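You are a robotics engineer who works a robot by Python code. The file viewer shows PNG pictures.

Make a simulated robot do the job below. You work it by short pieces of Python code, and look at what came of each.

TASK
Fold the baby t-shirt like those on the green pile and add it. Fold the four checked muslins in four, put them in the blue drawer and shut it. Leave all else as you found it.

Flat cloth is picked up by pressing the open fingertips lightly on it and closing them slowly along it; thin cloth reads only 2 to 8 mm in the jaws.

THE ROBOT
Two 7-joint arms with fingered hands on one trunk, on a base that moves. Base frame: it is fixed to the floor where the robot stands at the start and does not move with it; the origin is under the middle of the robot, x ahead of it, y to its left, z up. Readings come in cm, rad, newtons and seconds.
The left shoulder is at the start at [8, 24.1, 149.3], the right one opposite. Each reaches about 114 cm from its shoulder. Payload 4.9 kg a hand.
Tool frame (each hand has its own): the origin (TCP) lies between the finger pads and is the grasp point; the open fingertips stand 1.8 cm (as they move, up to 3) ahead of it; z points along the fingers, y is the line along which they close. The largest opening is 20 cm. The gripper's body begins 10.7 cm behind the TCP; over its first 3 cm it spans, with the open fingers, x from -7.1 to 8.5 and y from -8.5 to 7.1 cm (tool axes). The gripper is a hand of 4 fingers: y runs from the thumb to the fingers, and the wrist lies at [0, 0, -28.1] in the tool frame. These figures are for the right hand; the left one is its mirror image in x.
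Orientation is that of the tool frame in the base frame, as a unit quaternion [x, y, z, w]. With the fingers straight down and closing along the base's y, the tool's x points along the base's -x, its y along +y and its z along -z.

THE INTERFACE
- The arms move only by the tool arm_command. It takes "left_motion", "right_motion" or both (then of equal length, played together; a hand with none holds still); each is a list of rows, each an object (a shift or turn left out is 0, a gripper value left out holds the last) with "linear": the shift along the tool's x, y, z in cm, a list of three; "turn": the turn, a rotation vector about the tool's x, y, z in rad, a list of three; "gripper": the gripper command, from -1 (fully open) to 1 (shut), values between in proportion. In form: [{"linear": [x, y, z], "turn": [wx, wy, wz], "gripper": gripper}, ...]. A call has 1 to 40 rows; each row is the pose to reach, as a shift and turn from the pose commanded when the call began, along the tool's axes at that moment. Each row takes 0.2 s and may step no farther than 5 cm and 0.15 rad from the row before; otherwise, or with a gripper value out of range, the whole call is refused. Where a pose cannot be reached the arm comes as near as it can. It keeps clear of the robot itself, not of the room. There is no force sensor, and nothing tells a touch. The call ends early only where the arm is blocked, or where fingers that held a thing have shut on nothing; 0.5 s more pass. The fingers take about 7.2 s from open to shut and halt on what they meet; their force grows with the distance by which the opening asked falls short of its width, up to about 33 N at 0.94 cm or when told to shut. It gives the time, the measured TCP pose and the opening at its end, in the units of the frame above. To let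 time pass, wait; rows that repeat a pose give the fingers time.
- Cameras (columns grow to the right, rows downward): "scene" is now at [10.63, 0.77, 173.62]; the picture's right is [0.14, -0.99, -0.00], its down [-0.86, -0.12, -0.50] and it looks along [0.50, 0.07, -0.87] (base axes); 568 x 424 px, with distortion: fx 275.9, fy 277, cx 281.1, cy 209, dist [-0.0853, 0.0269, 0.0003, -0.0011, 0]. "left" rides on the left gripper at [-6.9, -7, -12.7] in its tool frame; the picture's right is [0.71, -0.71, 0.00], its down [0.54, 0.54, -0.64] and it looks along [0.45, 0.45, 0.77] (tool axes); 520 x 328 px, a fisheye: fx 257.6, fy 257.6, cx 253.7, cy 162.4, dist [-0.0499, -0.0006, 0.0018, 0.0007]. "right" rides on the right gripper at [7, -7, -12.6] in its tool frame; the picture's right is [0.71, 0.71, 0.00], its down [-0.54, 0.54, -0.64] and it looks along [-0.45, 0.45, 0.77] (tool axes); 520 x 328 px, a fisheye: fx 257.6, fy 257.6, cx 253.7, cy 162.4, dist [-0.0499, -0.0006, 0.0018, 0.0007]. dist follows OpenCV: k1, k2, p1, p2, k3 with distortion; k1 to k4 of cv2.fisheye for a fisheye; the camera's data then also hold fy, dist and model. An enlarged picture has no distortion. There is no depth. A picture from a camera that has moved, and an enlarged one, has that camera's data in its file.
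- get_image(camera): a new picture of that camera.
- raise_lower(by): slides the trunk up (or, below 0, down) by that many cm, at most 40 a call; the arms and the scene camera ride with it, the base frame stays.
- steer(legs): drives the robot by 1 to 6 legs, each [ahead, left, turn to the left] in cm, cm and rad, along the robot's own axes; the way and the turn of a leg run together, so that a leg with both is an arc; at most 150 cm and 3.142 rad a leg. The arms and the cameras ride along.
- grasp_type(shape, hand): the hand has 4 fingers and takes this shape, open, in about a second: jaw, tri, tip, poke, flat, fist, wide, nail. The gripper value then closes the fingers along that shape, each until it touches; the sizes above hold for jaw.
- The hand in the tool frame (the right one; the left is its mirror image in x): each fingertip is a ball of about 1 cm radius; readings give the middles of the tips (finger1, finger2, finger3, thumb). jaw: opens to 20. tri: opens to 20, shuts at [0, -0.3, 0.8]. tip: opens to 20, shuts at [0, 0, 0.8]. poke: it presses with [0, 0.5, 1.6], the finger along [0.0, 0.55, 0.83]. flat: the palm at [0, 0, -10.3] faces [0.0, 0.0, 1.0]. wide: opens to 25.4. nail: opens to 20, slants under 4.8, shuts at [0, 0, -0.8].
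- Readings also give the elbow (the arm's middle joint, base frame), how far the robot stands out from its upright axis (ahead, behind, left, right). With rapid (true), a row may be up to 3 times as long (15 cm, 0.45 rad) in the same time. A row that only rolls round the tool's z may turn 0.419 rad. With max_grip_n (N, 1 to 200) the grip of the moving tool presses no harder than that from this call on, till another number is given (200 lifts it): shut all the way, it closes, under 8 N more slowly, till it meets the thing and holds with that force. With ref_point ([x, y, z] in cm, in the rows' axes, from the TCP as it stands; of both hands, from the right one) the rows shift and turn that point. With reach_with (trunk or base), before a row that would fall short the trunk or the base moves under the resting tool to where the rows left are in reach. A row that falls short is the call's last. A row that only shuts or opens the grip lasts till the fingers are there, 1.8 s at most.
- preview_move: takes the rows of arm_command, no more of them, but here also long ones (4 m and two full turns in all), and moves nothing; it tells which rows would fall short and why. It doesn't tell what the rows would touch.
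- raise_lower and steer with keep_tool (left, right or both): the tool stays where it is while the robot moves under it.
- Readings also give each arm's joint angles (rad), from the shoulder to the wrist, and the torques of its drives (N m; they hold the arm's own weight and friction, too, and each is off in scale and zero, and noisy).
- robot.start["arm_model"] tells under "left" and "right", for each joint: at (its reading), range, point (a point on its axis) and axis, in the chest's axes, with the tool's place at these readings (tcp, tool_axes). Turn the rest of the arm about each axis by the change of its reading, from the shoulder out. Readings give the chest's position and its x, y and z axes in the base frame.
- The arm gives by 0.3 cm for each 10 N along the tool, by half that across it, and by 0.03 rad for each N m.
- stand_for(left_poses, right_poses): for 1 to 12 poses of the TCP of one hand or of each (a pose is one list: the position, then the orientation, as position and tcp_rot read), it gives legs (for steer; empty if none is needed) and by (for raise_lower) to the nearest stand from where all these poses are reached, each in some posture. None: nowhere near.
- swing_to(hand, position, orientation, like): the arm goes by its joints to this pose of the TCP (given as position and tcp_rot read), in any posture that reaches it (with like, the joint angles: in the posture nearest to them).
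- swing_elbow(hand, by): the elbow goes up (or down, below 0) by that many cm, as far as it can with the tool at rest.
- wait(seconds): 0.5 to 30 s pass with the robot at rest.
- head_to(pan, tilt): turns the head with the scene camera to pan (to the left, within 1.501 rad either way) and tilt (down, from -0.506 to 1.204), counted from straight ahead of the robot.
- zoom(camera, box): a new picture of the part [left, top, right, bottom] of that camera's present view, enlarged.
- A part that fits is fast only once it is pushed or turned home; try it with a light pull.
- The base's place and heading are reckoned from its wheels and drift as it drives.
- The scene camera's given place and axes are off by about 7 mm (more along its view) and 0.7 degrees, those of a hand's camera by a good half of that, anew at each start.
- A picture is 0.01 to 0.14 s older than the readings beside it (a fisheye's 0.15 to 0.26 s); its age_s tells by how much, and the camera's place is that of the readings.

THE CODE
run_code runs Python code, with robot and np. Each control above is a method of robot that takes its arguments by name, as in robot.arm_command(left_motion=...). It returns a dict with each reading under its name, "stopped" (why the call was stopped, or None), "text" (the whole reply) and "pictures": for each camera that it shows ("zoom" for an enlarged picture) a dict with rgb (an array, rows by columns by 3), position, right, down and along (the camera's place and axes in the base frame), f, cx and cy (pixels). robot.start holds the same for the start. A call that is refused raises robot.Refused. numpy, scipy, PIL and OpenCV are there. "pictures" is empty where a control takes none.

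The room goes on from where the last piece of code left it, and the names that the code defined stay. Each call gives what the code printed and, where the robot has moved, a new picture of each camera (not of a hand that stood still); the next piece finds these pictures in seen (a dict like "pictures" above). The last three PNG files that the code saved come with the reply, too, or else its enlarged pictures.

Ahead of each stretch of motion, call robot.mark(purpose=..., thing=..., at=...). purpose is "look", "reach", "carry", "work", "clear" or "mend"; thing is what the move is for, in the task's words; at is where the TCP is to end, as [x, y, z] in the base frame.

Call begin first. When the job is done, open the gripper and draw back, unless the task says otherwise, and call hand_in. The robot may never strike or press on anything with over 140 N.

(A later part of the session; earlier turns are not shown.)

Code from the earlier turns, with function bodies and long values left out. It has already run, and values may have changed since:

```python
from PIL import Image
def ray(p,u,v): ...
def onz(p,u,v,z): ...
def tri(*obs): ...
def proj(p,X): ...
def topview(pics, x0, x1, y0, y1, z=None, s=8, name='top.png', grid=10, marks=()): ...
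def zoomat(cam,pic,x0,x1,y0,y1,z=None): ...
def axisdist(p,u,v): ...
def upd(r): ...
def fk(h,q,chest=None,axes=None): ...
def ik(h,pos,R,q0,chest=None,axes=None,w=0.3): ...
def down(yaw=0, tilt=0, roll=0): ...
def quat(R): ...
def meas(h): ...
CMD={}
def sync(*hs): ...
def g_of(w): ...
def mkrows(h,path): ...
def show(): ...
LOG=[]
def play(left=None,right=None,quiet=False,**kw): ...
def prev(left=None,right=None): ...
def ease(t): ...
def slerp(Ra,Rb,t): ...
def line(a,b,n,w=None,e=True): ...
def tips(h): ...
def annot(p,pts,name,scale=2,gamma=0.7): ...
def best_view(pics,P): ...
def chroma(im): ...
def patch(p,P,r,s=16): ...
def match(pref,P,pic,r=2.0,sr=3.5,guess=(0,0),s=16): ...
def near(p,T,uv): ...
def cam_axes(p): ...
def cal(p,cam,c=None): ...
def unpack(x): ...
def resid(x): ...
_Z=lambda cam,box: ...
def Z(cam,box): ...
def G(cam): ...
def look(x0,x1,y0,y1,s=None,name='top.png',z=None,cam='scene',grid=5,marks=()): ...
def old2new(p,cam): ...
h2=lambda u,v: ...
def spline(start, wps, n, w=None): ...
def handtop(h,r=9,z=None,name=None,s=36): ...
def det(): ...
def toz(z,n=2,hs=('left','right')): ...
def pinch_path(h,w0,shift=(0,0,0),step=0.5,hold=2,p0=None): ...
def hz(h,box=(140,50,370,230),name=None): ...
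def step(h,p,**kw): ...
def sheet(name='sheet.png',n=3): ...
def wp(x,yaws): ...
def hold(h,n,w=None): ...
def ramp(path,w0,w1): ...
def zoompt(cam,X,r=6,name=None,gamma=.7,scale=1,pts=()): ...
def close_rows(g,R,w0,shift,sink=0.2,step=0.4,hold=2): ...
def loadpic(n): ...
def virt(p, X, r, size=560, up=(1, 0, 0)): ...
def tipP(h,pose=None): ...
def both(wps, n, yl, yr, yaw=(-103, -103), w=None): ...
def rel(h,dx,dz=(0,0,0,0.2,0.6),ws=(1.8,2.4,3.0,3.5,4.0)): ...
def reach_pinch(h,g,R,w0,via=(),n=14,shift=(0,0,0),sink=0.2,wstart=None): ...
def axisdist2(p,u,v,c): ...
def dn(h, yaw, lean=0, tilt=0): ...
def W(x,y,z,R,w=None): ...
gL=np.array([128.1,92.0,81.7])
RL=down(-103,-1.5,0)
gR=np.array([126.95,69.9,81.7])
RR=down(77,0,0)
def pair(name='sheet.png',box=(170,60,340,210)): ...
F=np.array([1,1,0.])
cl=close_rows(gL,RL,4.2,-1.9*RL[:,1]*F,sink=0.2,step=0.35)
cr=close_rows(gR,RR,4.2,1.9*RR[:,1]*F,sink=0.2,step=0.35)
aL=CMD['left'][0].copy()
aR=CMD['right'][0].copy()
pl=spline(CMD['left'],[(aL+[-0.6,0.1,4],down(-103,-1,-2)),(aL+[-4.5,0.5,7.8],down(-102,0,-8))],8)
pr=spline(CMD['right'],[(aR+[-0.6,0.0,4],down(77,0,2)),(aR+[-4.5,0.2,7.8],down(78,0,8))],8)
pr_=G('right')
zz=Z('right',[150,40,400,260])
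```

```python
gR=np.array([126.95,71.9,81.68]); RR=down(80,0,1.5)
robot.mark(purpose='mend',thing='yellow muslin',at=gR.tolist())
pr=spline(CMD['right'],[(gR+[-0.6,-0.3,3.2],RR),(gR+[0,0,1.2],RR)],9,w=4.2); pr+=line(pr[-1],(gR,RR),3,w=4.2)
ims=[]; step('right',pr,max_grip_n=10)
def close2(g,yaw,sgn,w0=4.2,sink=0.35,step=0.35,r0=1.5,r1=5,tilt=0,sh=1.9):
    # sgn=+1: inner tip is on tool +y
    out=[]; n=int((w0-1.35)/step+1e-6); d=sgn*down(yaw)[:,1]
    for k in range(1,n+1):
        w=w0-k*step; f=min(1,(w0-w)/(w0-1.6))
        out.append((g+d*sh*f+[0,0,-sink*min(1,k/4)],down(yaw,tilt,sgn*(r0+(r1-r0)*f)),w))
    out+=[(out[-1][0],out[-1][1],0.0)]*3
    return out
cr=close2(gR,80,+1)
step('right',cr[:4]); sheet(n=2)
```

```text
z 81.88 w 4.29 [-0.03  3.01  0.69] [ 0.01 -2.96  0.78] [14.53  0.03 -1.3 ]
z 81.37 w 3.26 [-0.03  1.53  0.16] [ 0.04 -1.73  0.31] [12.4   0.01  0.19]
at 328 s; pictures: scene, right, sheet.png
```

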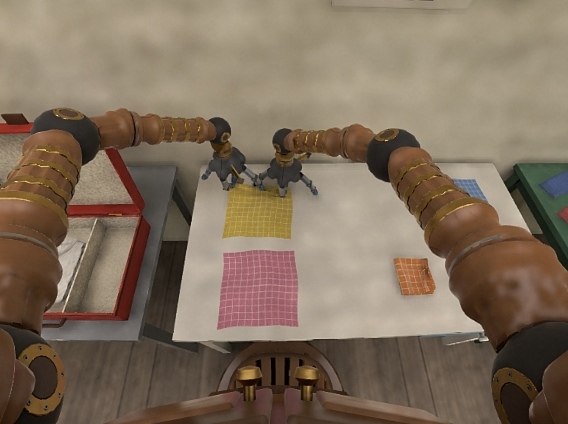

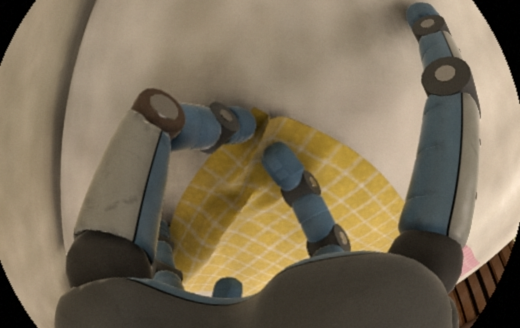

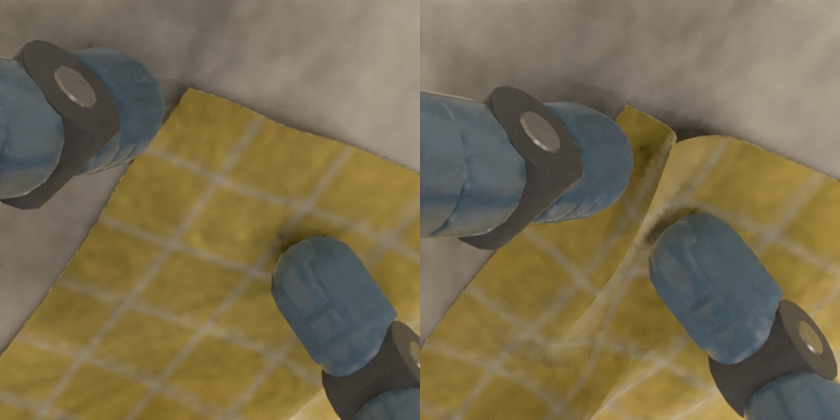

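```python
step('right',cr[4:]); sheet(n=3)
```

```text
z 81.44 w 1.78 [0.02 0.94 0.22] [ 0.04 -1.02  0.39] [11.64 -0.1   0.6 ]
at 330 s; pictures: scene, right, sheet.png
```

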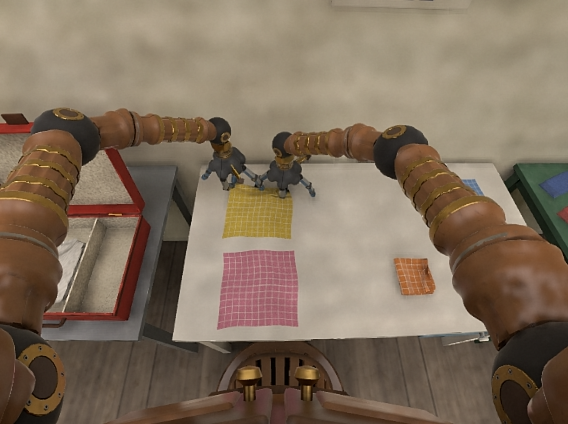

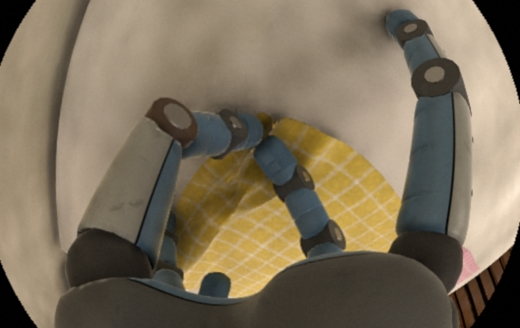

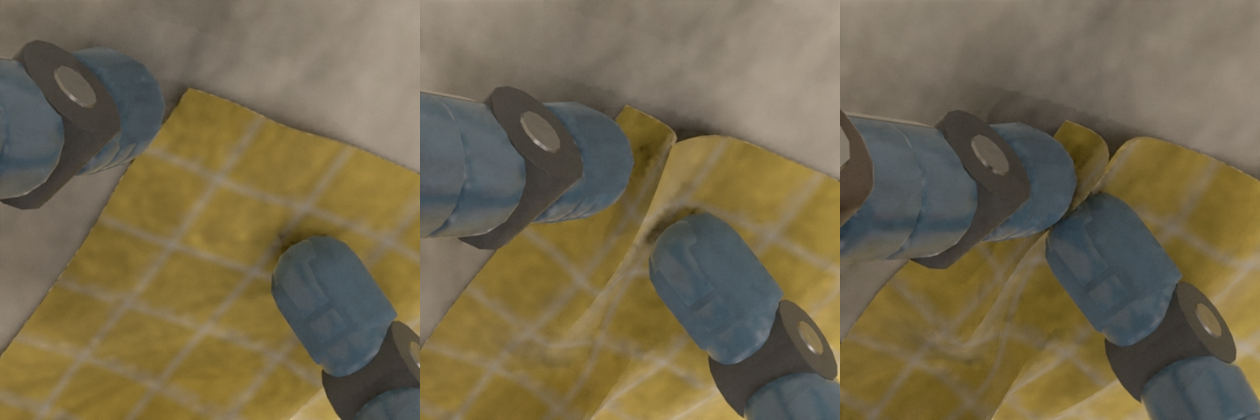

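```python
aR=CMD['right'][0].copy(); print(aR)
pr=spline(CMD['right'],[(aR+[-0.2,-0.2,2.2],down(79,0,4)),(np.array([123.8,71.3,86.6]),down(78,0,4)),(np.array([119.8,71.4,89.3]),down(78,0,9))],13)
pl=hold('left',7)+spline(CMD['left'],[(np.array([120.9,93.0,89.3]),down(-102,0,-9))],6)
robot.mark(purpose='work',thing='yellow muslin',at=[108,93.8,84])
play(left=pl,right=pr,quiet=True); det(); pair(); zoompt('scene',[116,82,84],r=20,scale=2,name='a1.png');
```

```text
[125.08  72.23  81.33]
  left cmd z 89.30 meas z 89.24 w 1.41 tips [0.02 0.83 0.38] [-0.08 -1.15  0.47] tq [-0.07 35.67 12.28 -0.3  -0.13  0.    0.02]
  right cmd z 89.30 meas z 89.27 w 1.7 tips [0.03 0.83 0.21] [ 0.04 -1.02  0.39] tq [-1.35 31.46 13.55 -1.79 -0.1   0.11  0.09]
at 333 s; pictures: scene, right, left, sheet.png, a1.png
```

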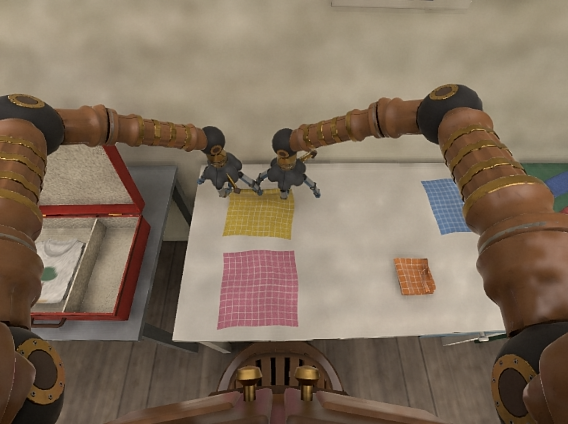

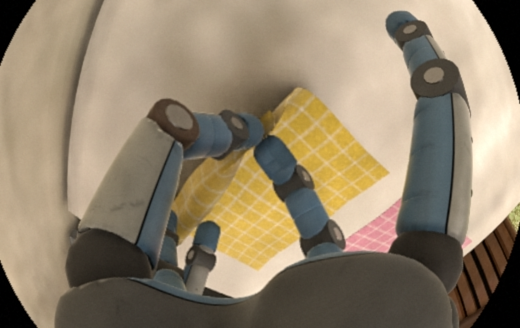

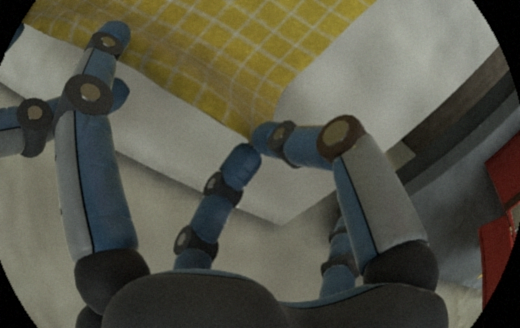

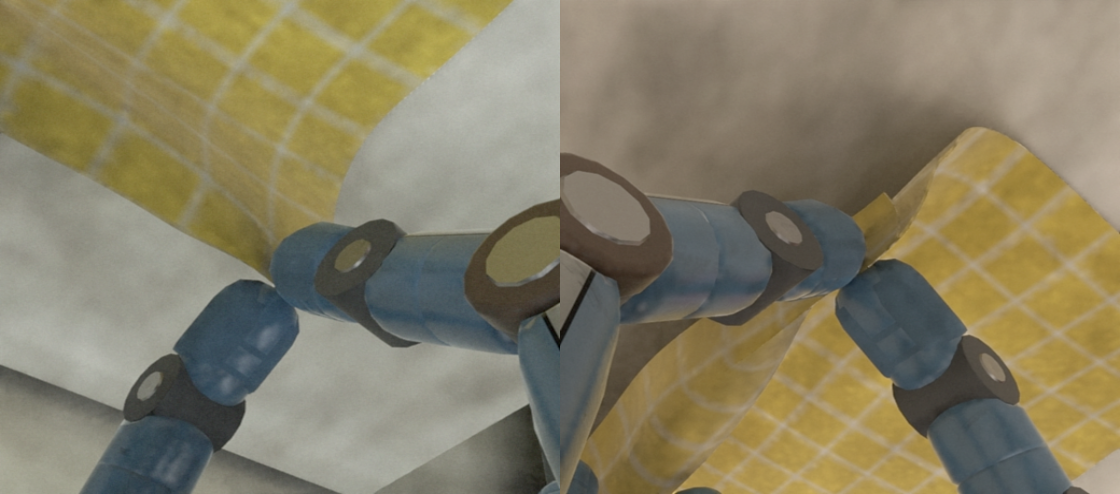

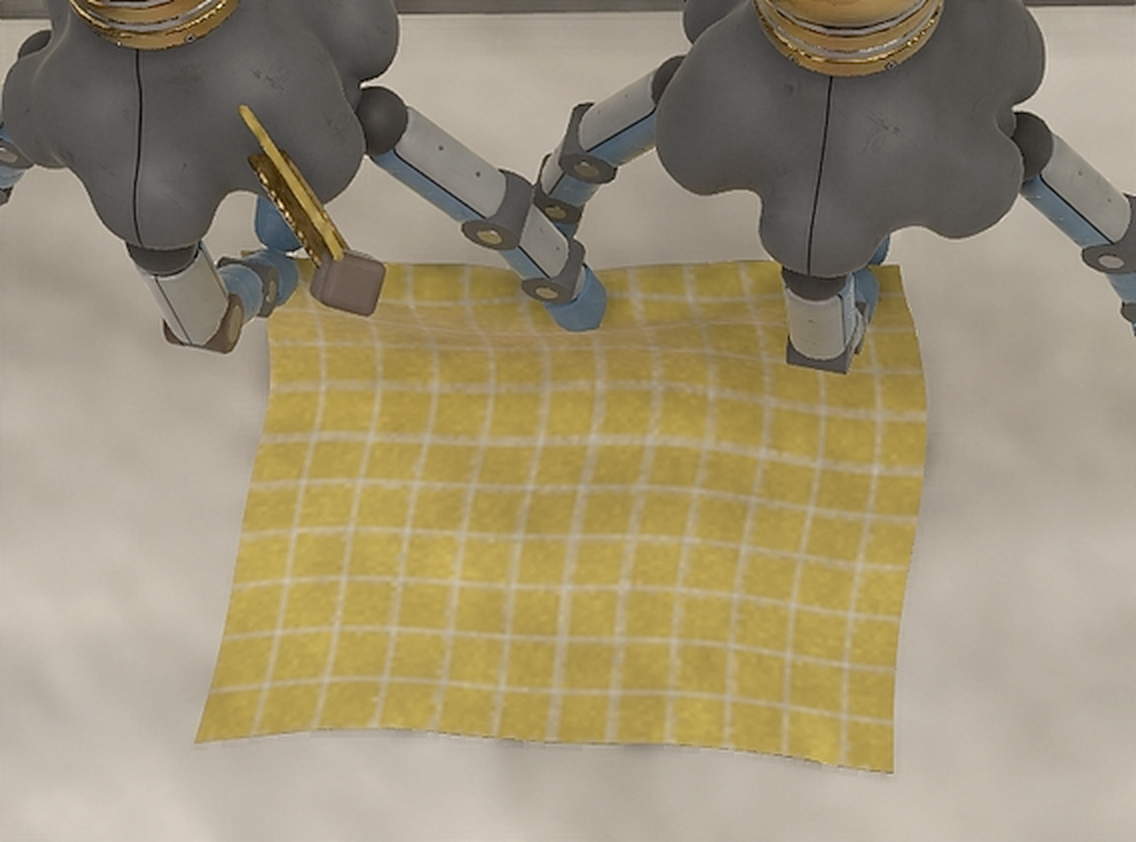

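```python
pl=spline(CMD['left'],[(np.array([115.8,93.5,89.8]),down(-101,0,-18)),(np.array([110.6,93.9,87.4]),down(-100,0,-30)),(np.array([107.8,94.1,84.3]),down(-99,0,-36))],13)
pr=spline(CMD['right'],[(np.array([115.0,71.8,89.4]),down(79,0,18)),(np.array([110.3,72.3,87.1]),down(80,0,30)),(np.array([107.8,72.5,84.3]),down(81,0,36))],13)
r=prev(left=pl,right=pr)
if 'every row' in r['text']:
    play(left=pl,right=pr,quiet=True); det(); pair(box=(130,20,380,240)); zoompt('scene',[112,82,82],r=20,scale=2,name='a1.png');
    pr_=G('right'); zz=Z('right',[130,20,400,260]); topview([pr_,zz],98,122,63,90,z=80.4,s=30,name='a2.png',grid=2)
```

```text
every row is in reach
left fingertips at the last pose, as now bent (base frame): [[106.3, 82.5, 83.9], [108.6, 93.9, 84.6], [110.0, 106.1, 84.0], [107.2, 94.1, 83.3]]
right fingertips at the last pose, as now bent (base frame): [[106.3, 60.9, 83.8], [107.3, 72.5, 83.6], [110.0, 83.8, 83.8], [108.8, 72.3, 84.5]]
  left cmd z 84.30 meas z 84.28 w 1.41 tips [0.02 0.83 0.38] [-0.08 -1.15  0.47] tq [-0.24 24.44 10.68  7.02 -1.   -0.06  0.05]
  right cmd z 84.30 meas z 84.29 w 1.7 tips [0.03 0.83 0.21] [ 0.04 -1.02  0.39] tq [-0.39 25.3  11.57  3.15 -0.91 -0.49  0.16]
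at 336 s; pictures: scene, right, left, sheet.png, a1.png, a2.png
```

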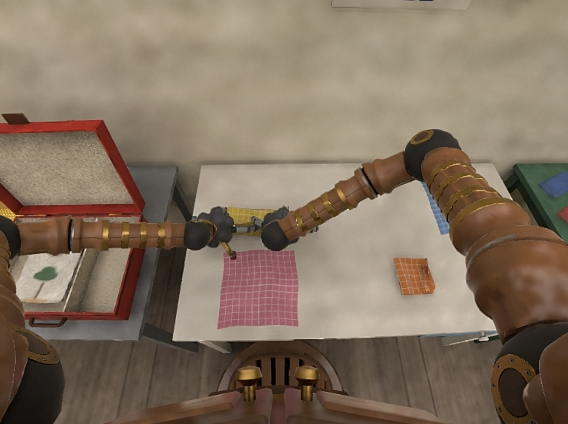

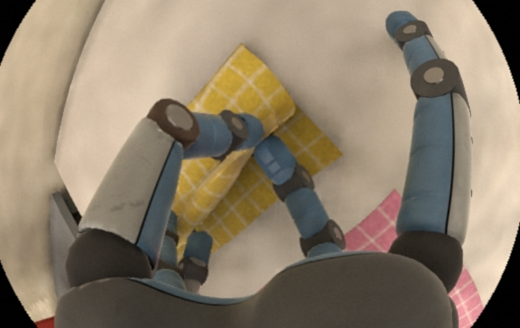

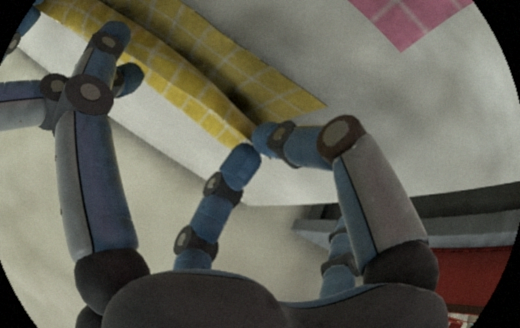

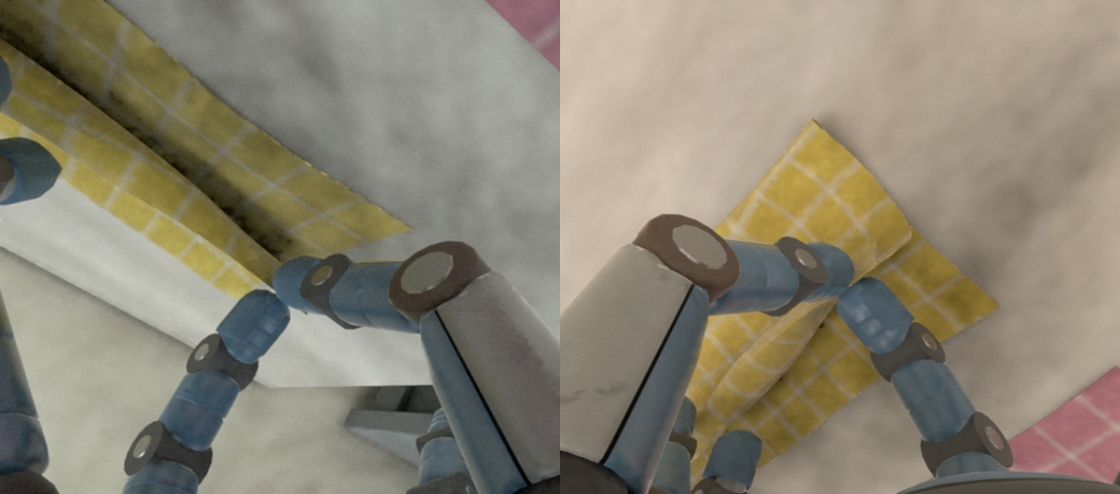

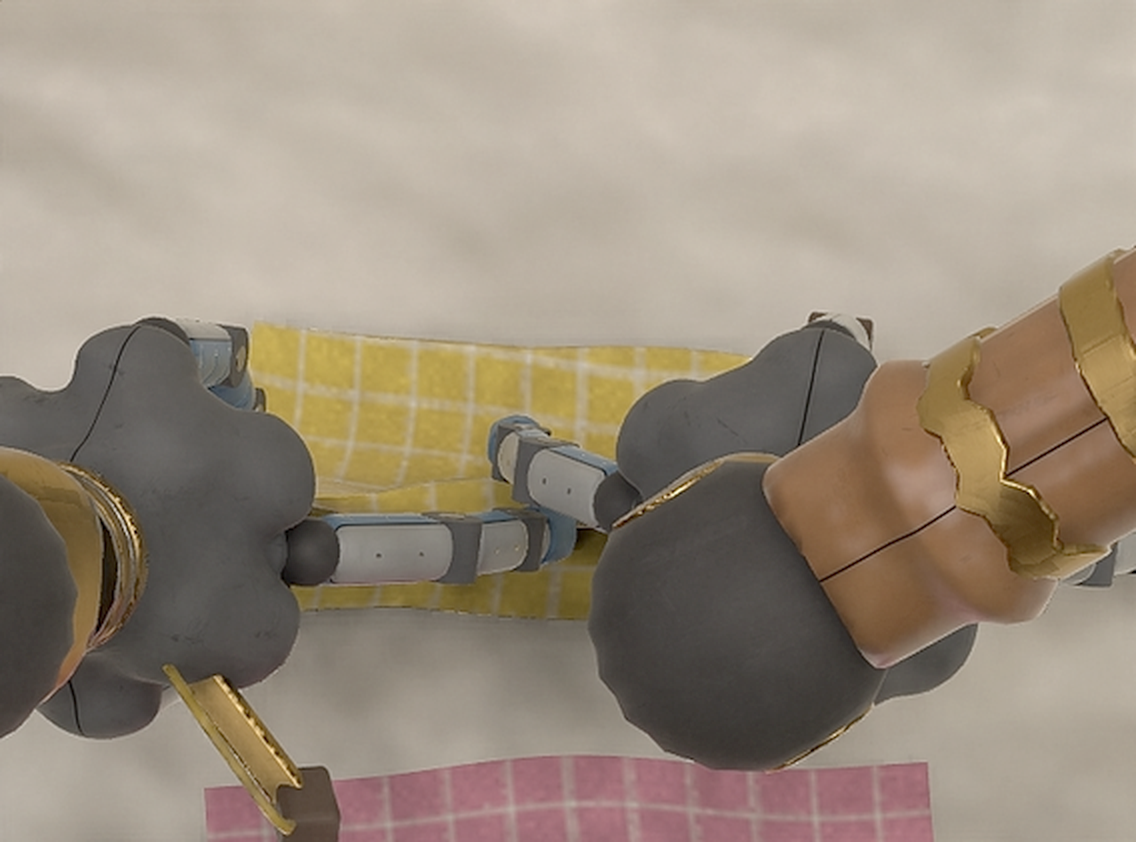

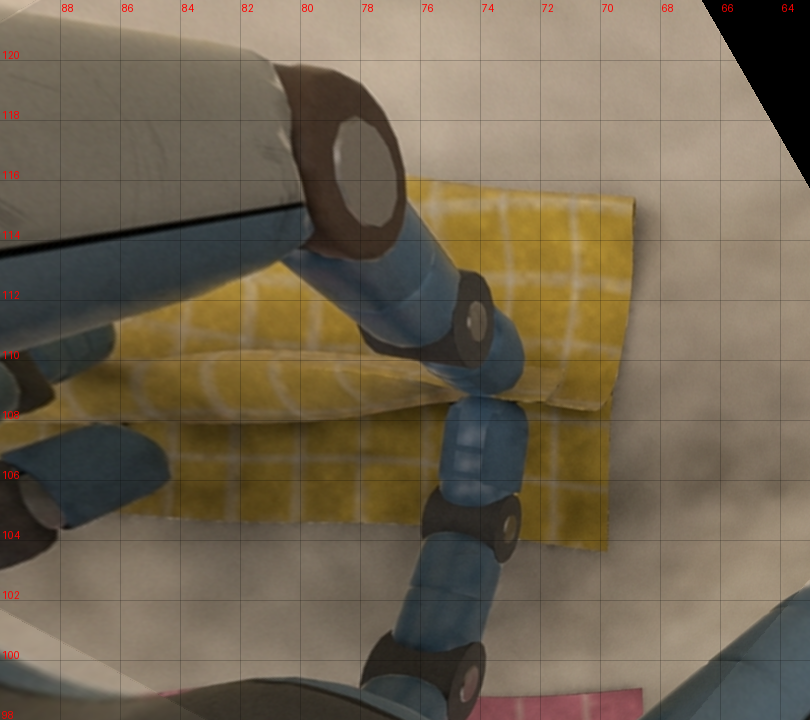

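```python
look(98,122,64,100,z=80.3,grid=2,s=28)
pl_=G('left'); zz=Z('left',[100,0,400,230]); topview([pl_,zz],96,120,74,100,z=80.15,s=30,name='a1.png',grid=2)
```

```text
scale 28
at 336 s; pictures: top.png, a1.png
```

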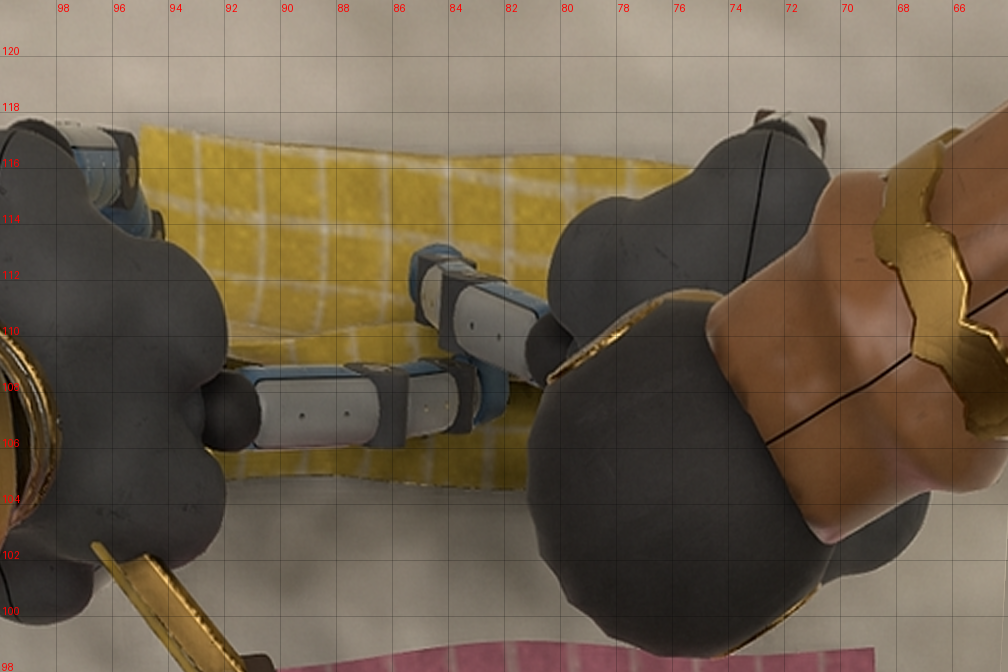

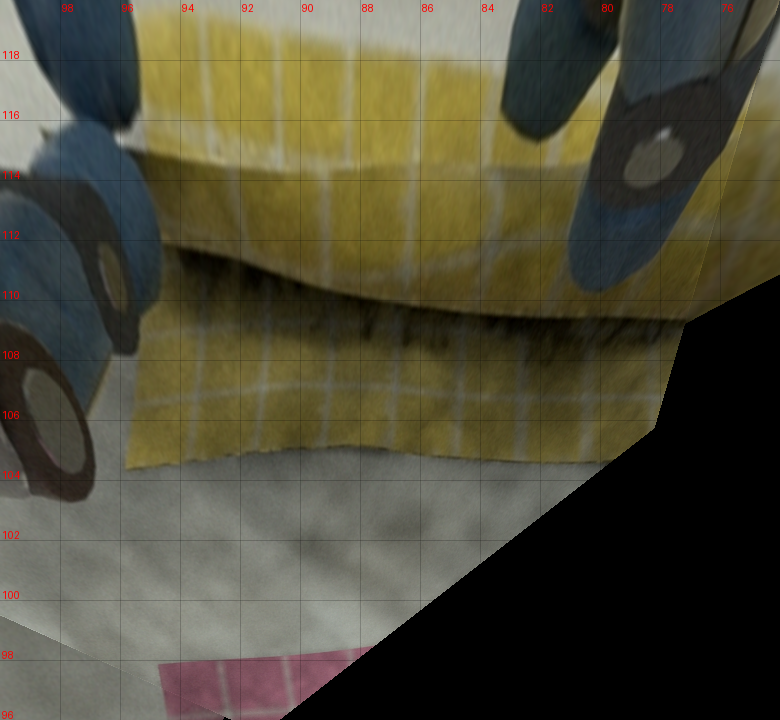

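```python
def sweep(h,y,yaw,sg,rows):
    # rows: (x,z,lean,w); sg: sign of roll for a lean in the fold direction
    return [(np.array([x,y,z]),down(yaw,0,sg*ro),w) for x,z,ro,w in rows]
rows=[(107.1,84.1,36,None),(106.3,83.8,35,None),(106.1,83.7,33,1.8),(105.8,83.6,29,2.3),(105.4,83.4,23,2.8),(104.8,83.15,16,3.2),(104.0,82.9,9,3.5),(103.0,82.75,3,3.6),(101.8,82.7,-1,3.6),(100.4,82.7,-2,3.6),(98.8,82.9,-2,3.6)]
pl=sweep('left',94.1,-99,-1,rows); pr=sweep('right',72.4,81,1,[(x-0.3,z,ro,w) for x,z,ro,w in rows])
gL=np.array([74.2,92.4,81.68]); RL=down(-103,-1,3.5); gR=np.array([74.8,70.6,81.68]); RR=down(77,0,-1.5)
pl2=spline(pl[-1],[(np.array([93,94,86.5]),down(-100,0,2)),(gL+[3,0.4,5],RL),(gL+[0,0,2.2],RL)],14,w=4.2)
pr2=spline(pr[-1],[(np.array([93,72,86.5]),down(80,0,-2)),(gR+[3,0.2,5],RR),(gR+[0,0,2.2],RR)],14,w=4.2)
r=prev(left=pl+pl2+[(gL-[0,0,.4],RL,4.2)],right=pr+pr2+[(gR-[0,0,.4],RR,4.2)])
```

```text
every row is in reach
left fingertips at the last pose, as now bent (base frame): [[71.6, 81.0, 80.9], [75.0, 92.2, 80.9], [77.0, 104.3, 80.7], [73.1, 92.6, 80.9]]
right fingertips at the last pose, as now bent (base frame): [[72.2, 59.2, 80.6], [74.0, 70.7, 81.1], [77.4, 81.8, 80.6], [75.8, 70.3, 80.8]]
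at 336 s; pictures: scene
```

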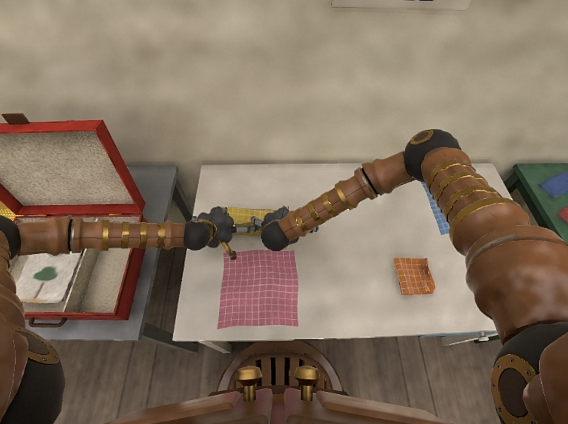

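```python
yawsL=[-100,-101]+[-102]*9; yawsR=[80,79]+[78]*9
pl=[(np.array([x,94.1,z]),down(ya,0,-ro),w) for (x,z,ro,w),ya in zip(rows,yawsL)]
pr=[(np.array([x-0.3,72.4,z]),down(ya,0,ro),w) for (x,z,ro,w),ya in zip(rows,yawsR)]
pl2=spline(pl[-1],[(np.array([93,94,86.5]),down(-102,0,2)),(gL+[3,0.4,5],RL),(gL+[0,0,2.2],RL)],14,w=4.2)
pr2=spline(pr[-1],[(np.array([93,72,86.5]),down(78,0,-2)),(gR+[3,0.2,5],RR),(gR+[0,0,2.2],RR)],14,w=4.2)
robot.mark(purpose='clear',thing='yellow muslin',at=pl[-1][0].tolist())
play(left=pl,right=pr,quiet=True); det(); pair('a2.png',box=(100,0,420,280))
robot.mark(purpose='reach',thing='pink muslin',at=gL.tolist())
play(left=pl2,right=pr2); look(96,122,64,100,z=80.3,grid=2,s=28); pair()
```

```text
left cmd z 82.90 meas z 82.95 w 3.63 tips [0.01 2.77 0.85] [-0.01 -2.84  0.78] tq [-0.08 28.91 11.08  3.99  0.05 -0.21  0.04]
  right cmd z 82.90 meas z 82.92 w 3.55 tips [-0.01  2.77  0.83] [-0.07 -2.82  0.88] tq [-1.25 24.86 13.76  2.72  0.25  0.11  0.14]
left pos [74.23 92.37 83.9 ] err [ 0.03 -0.03  0.02] w 4.18 q [ 0.99  1.18 -2.57  2.3   0.62 -1.23  1.45] elb [78.2, 130.2, 128.8]
right pos [74.82 70.5  83.87] err [ 0.02 -0.1  -0.01] w 4.11 q [ 0.43  1.15 -2.4   2.18  0.73 -1.23 -0.82] elb [92.2, 36.0, 128.2]
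scale 28
at 342 s; pictures: scene, right, left, a2.png, top.png, sheet.png
```

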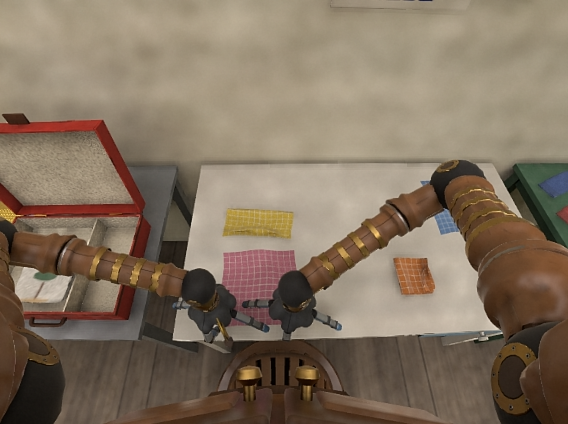

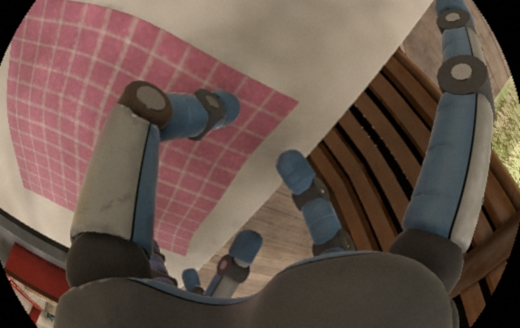

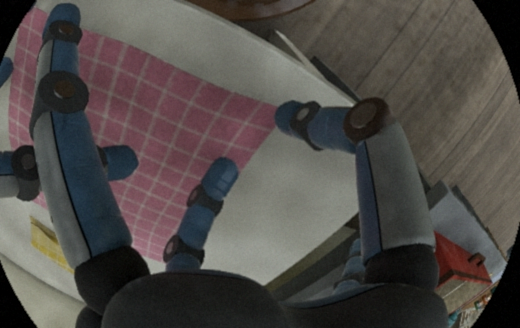

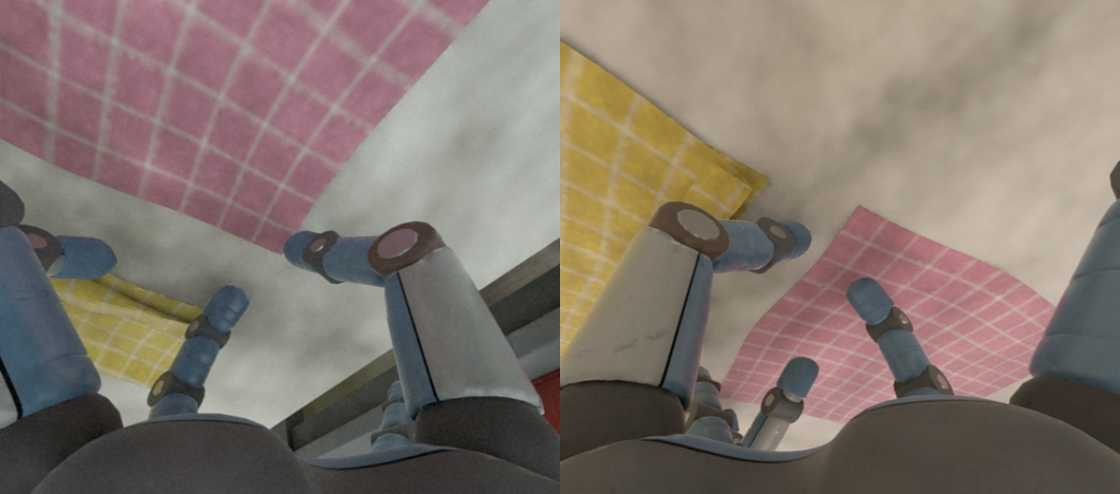

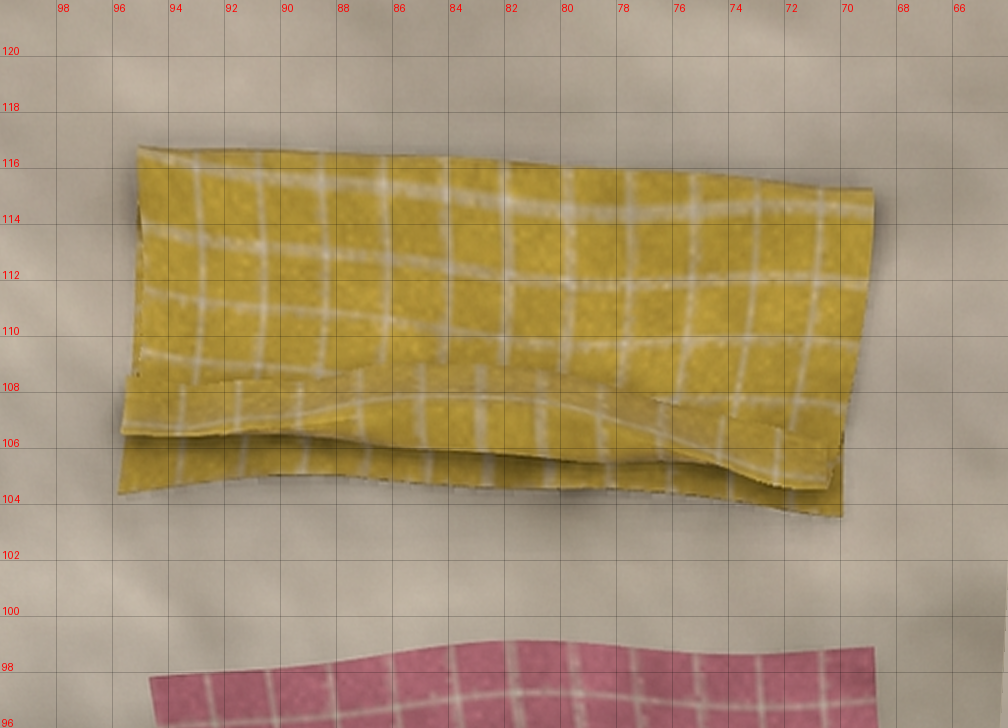

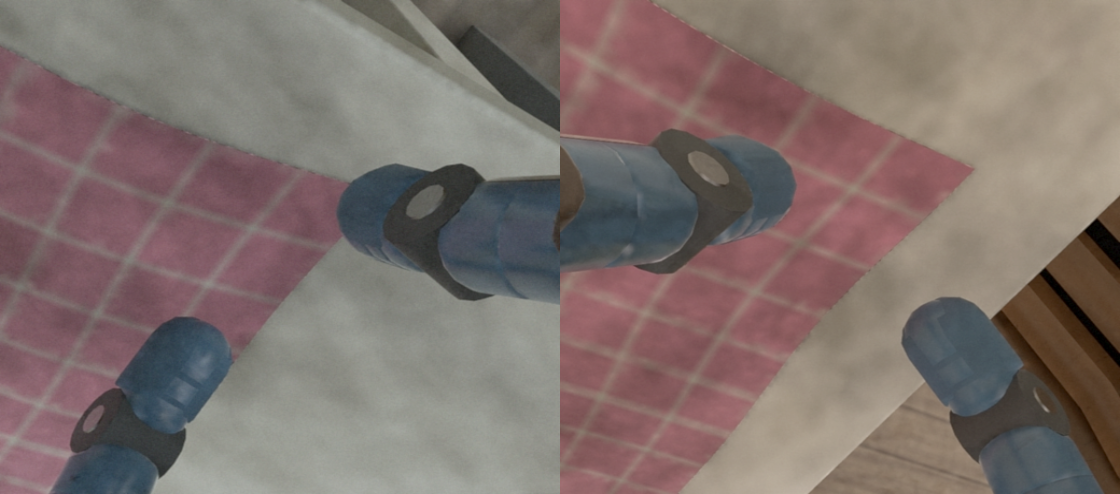

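```python
for h,(x0,x1,y0,y1) in (('left',(66,82,84,100)),('right',(66,82,62,78))):
    p_=G(h); zz=Z(h,[150,40,400,260]); topview([p_,zz],x0,x1,y0,y1,z=80.12,s=36,name=h+'_t.png',grid=2)
Image.fromarray(np.hstack([np.array(Image.open(h+'_t.png')) for h in('left','right')])).save('a1.png')
for ro,ti in [(1.5,-1),(2,-1),(1.5,-2.5),(1.5,1.5),(2.2,0)]:
    r=robot.preview_move(left_motion=mkrows('left',[(gL,down(-103,ti,ro),4.2)])); print(ro,ti,r['text'][:150])
```

```text
1.5 -1 every row is in reach
left fingertips at the last pose, as now bent (base frame): [[71.0, 78.1, 83.2], [77.2, 91.6, 80.8], [77.6, 106.6, 82.7], [71.2,
2 -1 every row is in reach
left fingertips at the last pose, as now bent (base frame): [[71.0, 78.1, 83.2], [77.2, 91.6, 80.8], [77.6, 106.6, 82.7], [71.2,
1.5 -2.5 left hand would fall short: row 1 (row 1: joint 3 at its end (1 is at the shoulder); short by 0.4 cm and 0.0 rad; another posture of the arm reaches t
1.5 1.5 every row is in reach
left fingertips at the last pose, as now bent (base frame): [[71.0, 78.1, 82.6], [77.2, 91.7, 80.8], [77.5, 106.5, 83.4], [71.2,
2.2 0 every row is in reach
left fingertips at the last pose, as now bent (base frame): [[71.0, 78.1, 83.0], [77.2, 91.6, 80.8], [77.6, 106.6, 83.0], [71.2,
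at 342 s; pictures: scene, left_t.png, right_t.png, a1.png
```

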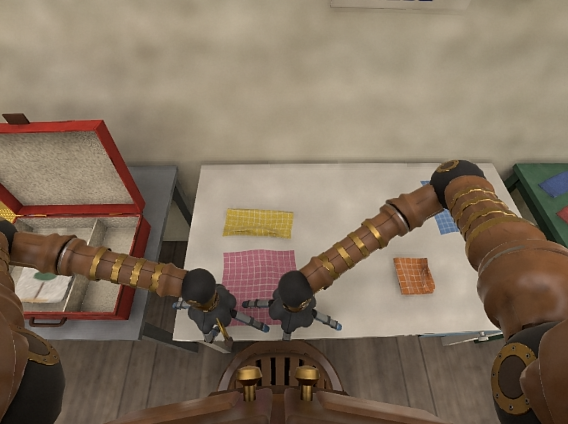

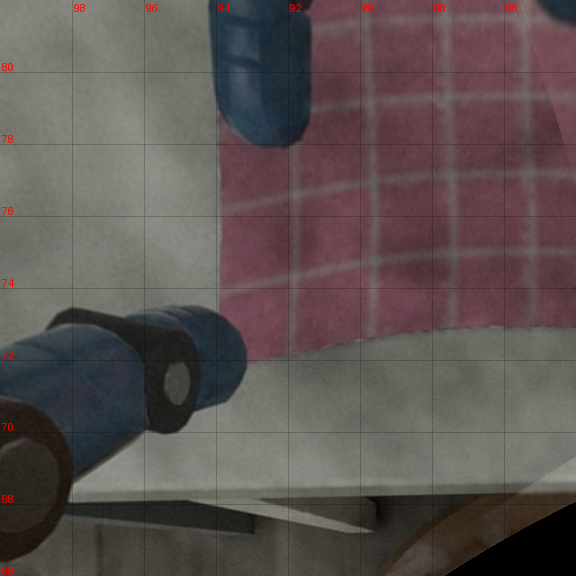

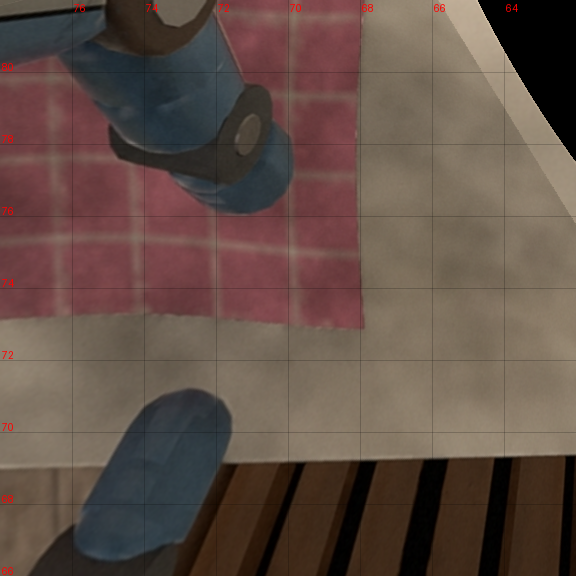

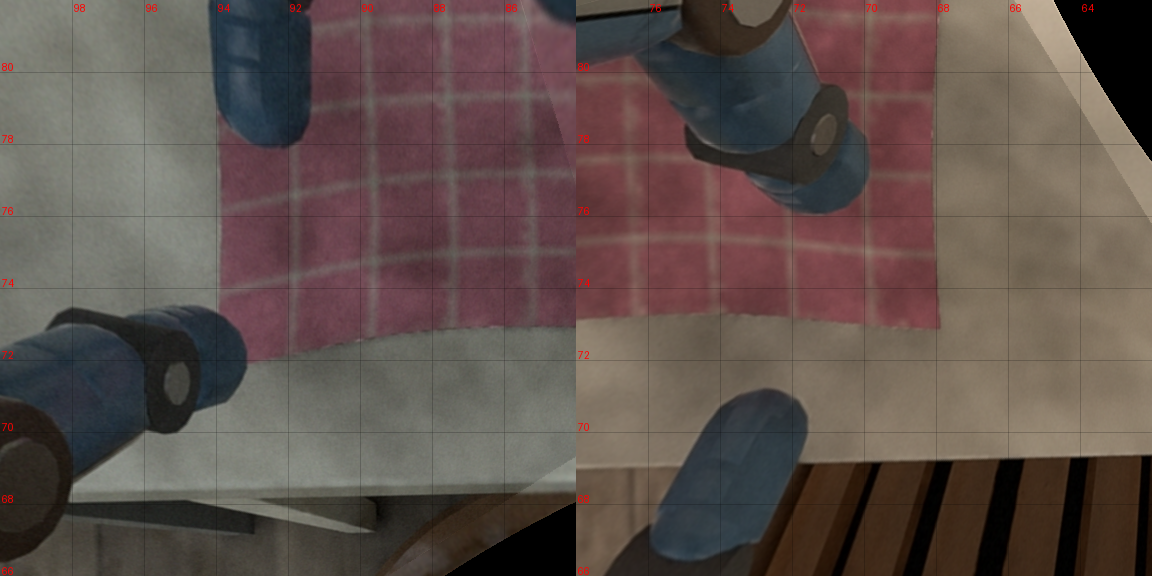

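```python
gL=np.array([74.05,92.3,81.66]); gR=np.array([74.9,70.2,81.66])
RL=down(-103,0,1.8); RR=down(77,-1,-1.2)
robot.mark(purpose='reach',thing='pink muslin',at=gL.tolist())
pl=line(CMD['left'],(gL,RL),4,w=4.2); pr=line(CMD['right'],(gR,RR),4,w=4.2)
play(left=pl,right=pr,quiet=True,max_grip_n=10); det()
zl_=meas('left')[0][2]; zr_=meas('right')[0][2]
cl=close2(gL,-103,+1,r0=1.8,r1=5); cr=close2(gR,77,-1,r0=1.2,r1=1.5,tilt=-1)
play(left=cl[:4],right=cr[:4],quiet=True); det(); pair('a1.png')
play(left=cl[4:],right=cr[4:],quiet=True); det(); pair()
```

```text
left cmd z 81.66 meas z 82.05 w 4.22 tips [0.06 2.91 0.84] [ 0.   -3.08  0.84] tq [-0.08 16.77  5.65 10.29 -0.1  -0.19  0.09]
  right cmd z 81.66 meas z 81.92 w 4.22 tips [-0.06  3.09  0.83] [-0.01 -2.93  0.74] tq [-0.25 16.21  6.4   6.03  0.26 -0.2   0.19]
  left cmd z 81.31 meas z 81.64 w 3.0 tips [0.03 1.37 0.19] [-0.09 -1.58  0.39] tq [ 0.1  16.07  5.97 10.3   0.03 -0.1   0.09]
  right cmd z 81.31 meas z 81.48 w 3.22 tips [-0.02  1.28  0.19] [ 0.05 -1.61  0.25] tq [-0.63 16.06  7.74  7.62  0.31  0.41  0.2 ]
  left cmd z 81.31 meas z 81.69 w 1.48 tips [0.01 0.71 0.23] [-0.02 -0.98  0.4 ] tq [ 0.05 16.84  6.54  9.96  0.14 -0.22  0.06]
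  right cmd z 81.31 meas z 81.93 w 0.0 tips [0.11 0.61 0.81] [ 0.04 -0.66  0.66] tq [-0.03 16.91  5.76  1.63 -0.28 -0.3   0.2 ]
at 348 s; pictures: scene, right, left, a1.png, sheet.png
```

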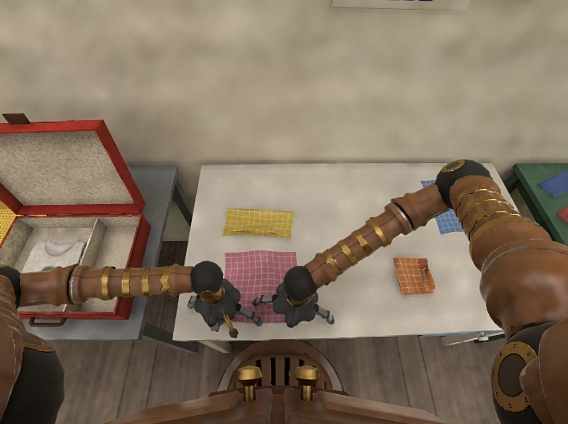

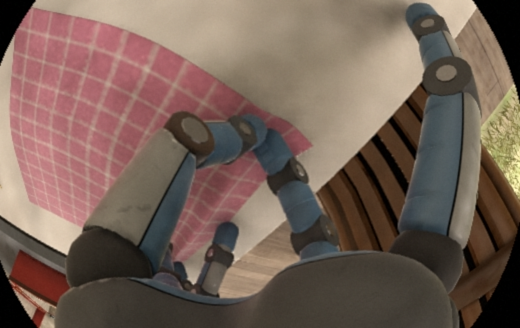

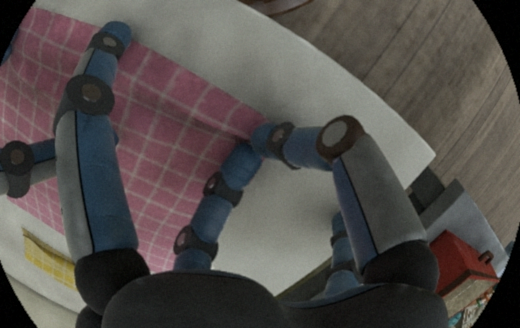

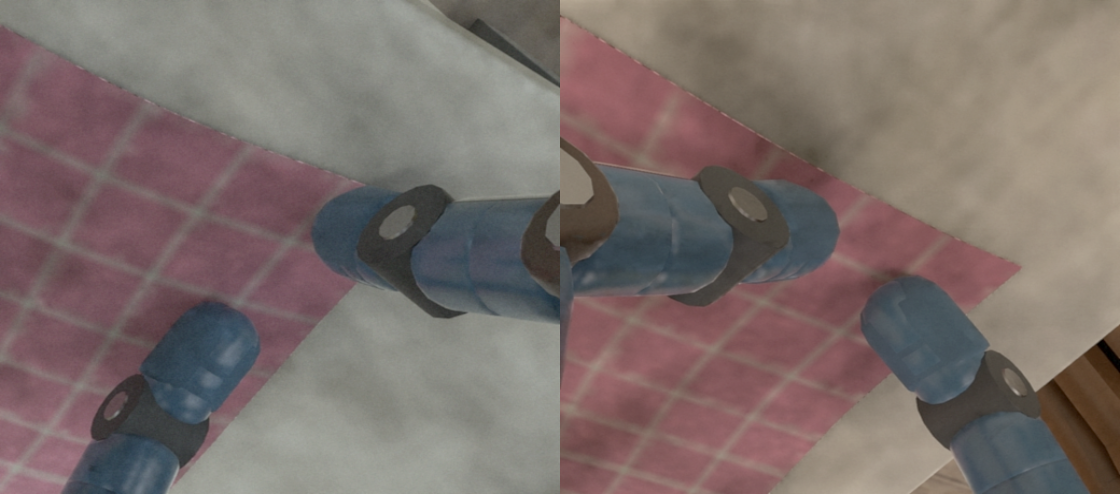

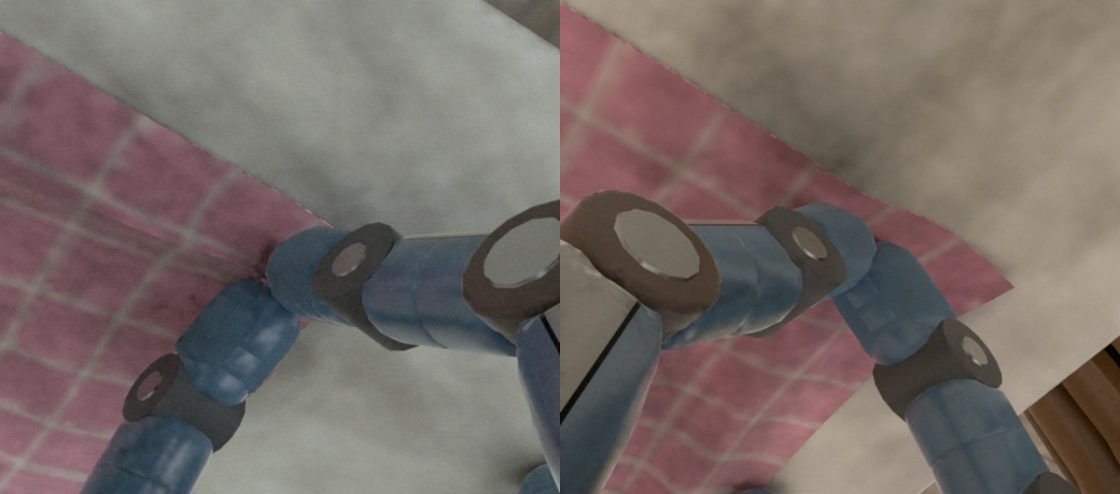

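```python
from scipy.spatial.transform import Rotation as Rot
for L in LOG[-12:]:
    for h in('left','right'):
        p=np.array(L[h+'_position']); R=Rot.from_quat(L[h+'_tcp_rot']).as_matrix(); T=np.array(L[h+'_fingertips'])
        Wz=(p+T@R.T)[:,2]-1
        if p[2]<82.3: print(L['clock'],h,p,'w',L[h+'_width'],'bottoms',Wz.round(2),'tool',T[:,[0,1]].sum(1).round(2),T[:,2])
zoompt('left',meas('left')[0]+[0,0,-1],r=4,scale=2,name='a1.png');
pr_=G('right'); zz=Z('right',[150,40,400,260]); topview([pr_,zz],68,86,62,82,z=80.12,s=36,name='a2.png',grid=2)
```

```text
321.9 left [126.34  92.38  81.55] w 1.96 bottoms [80.64 80.37 79.86 80.18] tool [-12.4    0.77  12.39  -1.23] [0.21 0.18 0.39 0.37]
321.9 right [125.22  70.24  81.57] w 2.37 bottoms [79.89 80.34 80.05 80.15] tool [ 11.77   1.   -11.82  -1.33] [0.65 0.23 0.55 0.42]
326.4 right [127.01  71.93  81.88] w 4.29 bottoms [82.18 80.13 82.22 80.15] tool [ 14.56   2.98 -14.56  -2.95] [-1.3   0.69 -1.34  0.78]
327.7 right [126.08  72.04  81.37] w 3.26 bottoms [80.23 80.12 80.09 80.17] tool [ 12.41   1.5  -12.49  -1.69] [0.19 0.16 0.22 0.31]
329.5 right [125.21  72.16  81.44] w 1.78 bottoms [79.85 80.14 79.88 80.14] tool [ 11.54   0.96 -11.82  -0.98] [0.6  0.22 0.58 0.39]
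343.7 left [74.21 92.27 82.05] w 4.22 bottoms [82.45 80.09 82.26 80.34] tool [-14.62   2.97  14.68  -3.08] [-1.31  0.84 -1.3   0.84]
343.7 right [74.99 70.17 81.92] w 4.22 bottoms [81.9  80.13 82.58 80.14] tool [ 14.5    3.03 -14.58  -2.94] [-1.25  0.83 -1.39  0.74]
345.1 left [75.24 92.06 81.64] w 3.0 bottoms [81.62 80.36 81.26 80.35] tool [-14.21   1.4   13.89  -1.67] [-0.9   0.19 -0.7   0.39]
345.1 right [76.   69.85 81.48] w 3.22 bottoms [80.84 80.31 81.16 80.2 ] tool [ 13.58   1.26 -13.48  -1.56] [-0.56  0.19 -0.48  0.25]
348.5 left [76.04 91.83 81.69] w 1.48 bottoms [80.22 80.4  79.95 80.38] tool [-11.54   0.72  11.51  -1.  ] [0.56 0.23 0.66 0.4 ]
348.5 right [76.69 69.77 81.93] w 0.0 bottoms [80.44 80.14 80.85 80.25] tool [ 12.35   0.72 -12.17  -0.62] [0.28 0.81 0.29 0.66]
at 348 s; pictures: a1.png, a2.png
```

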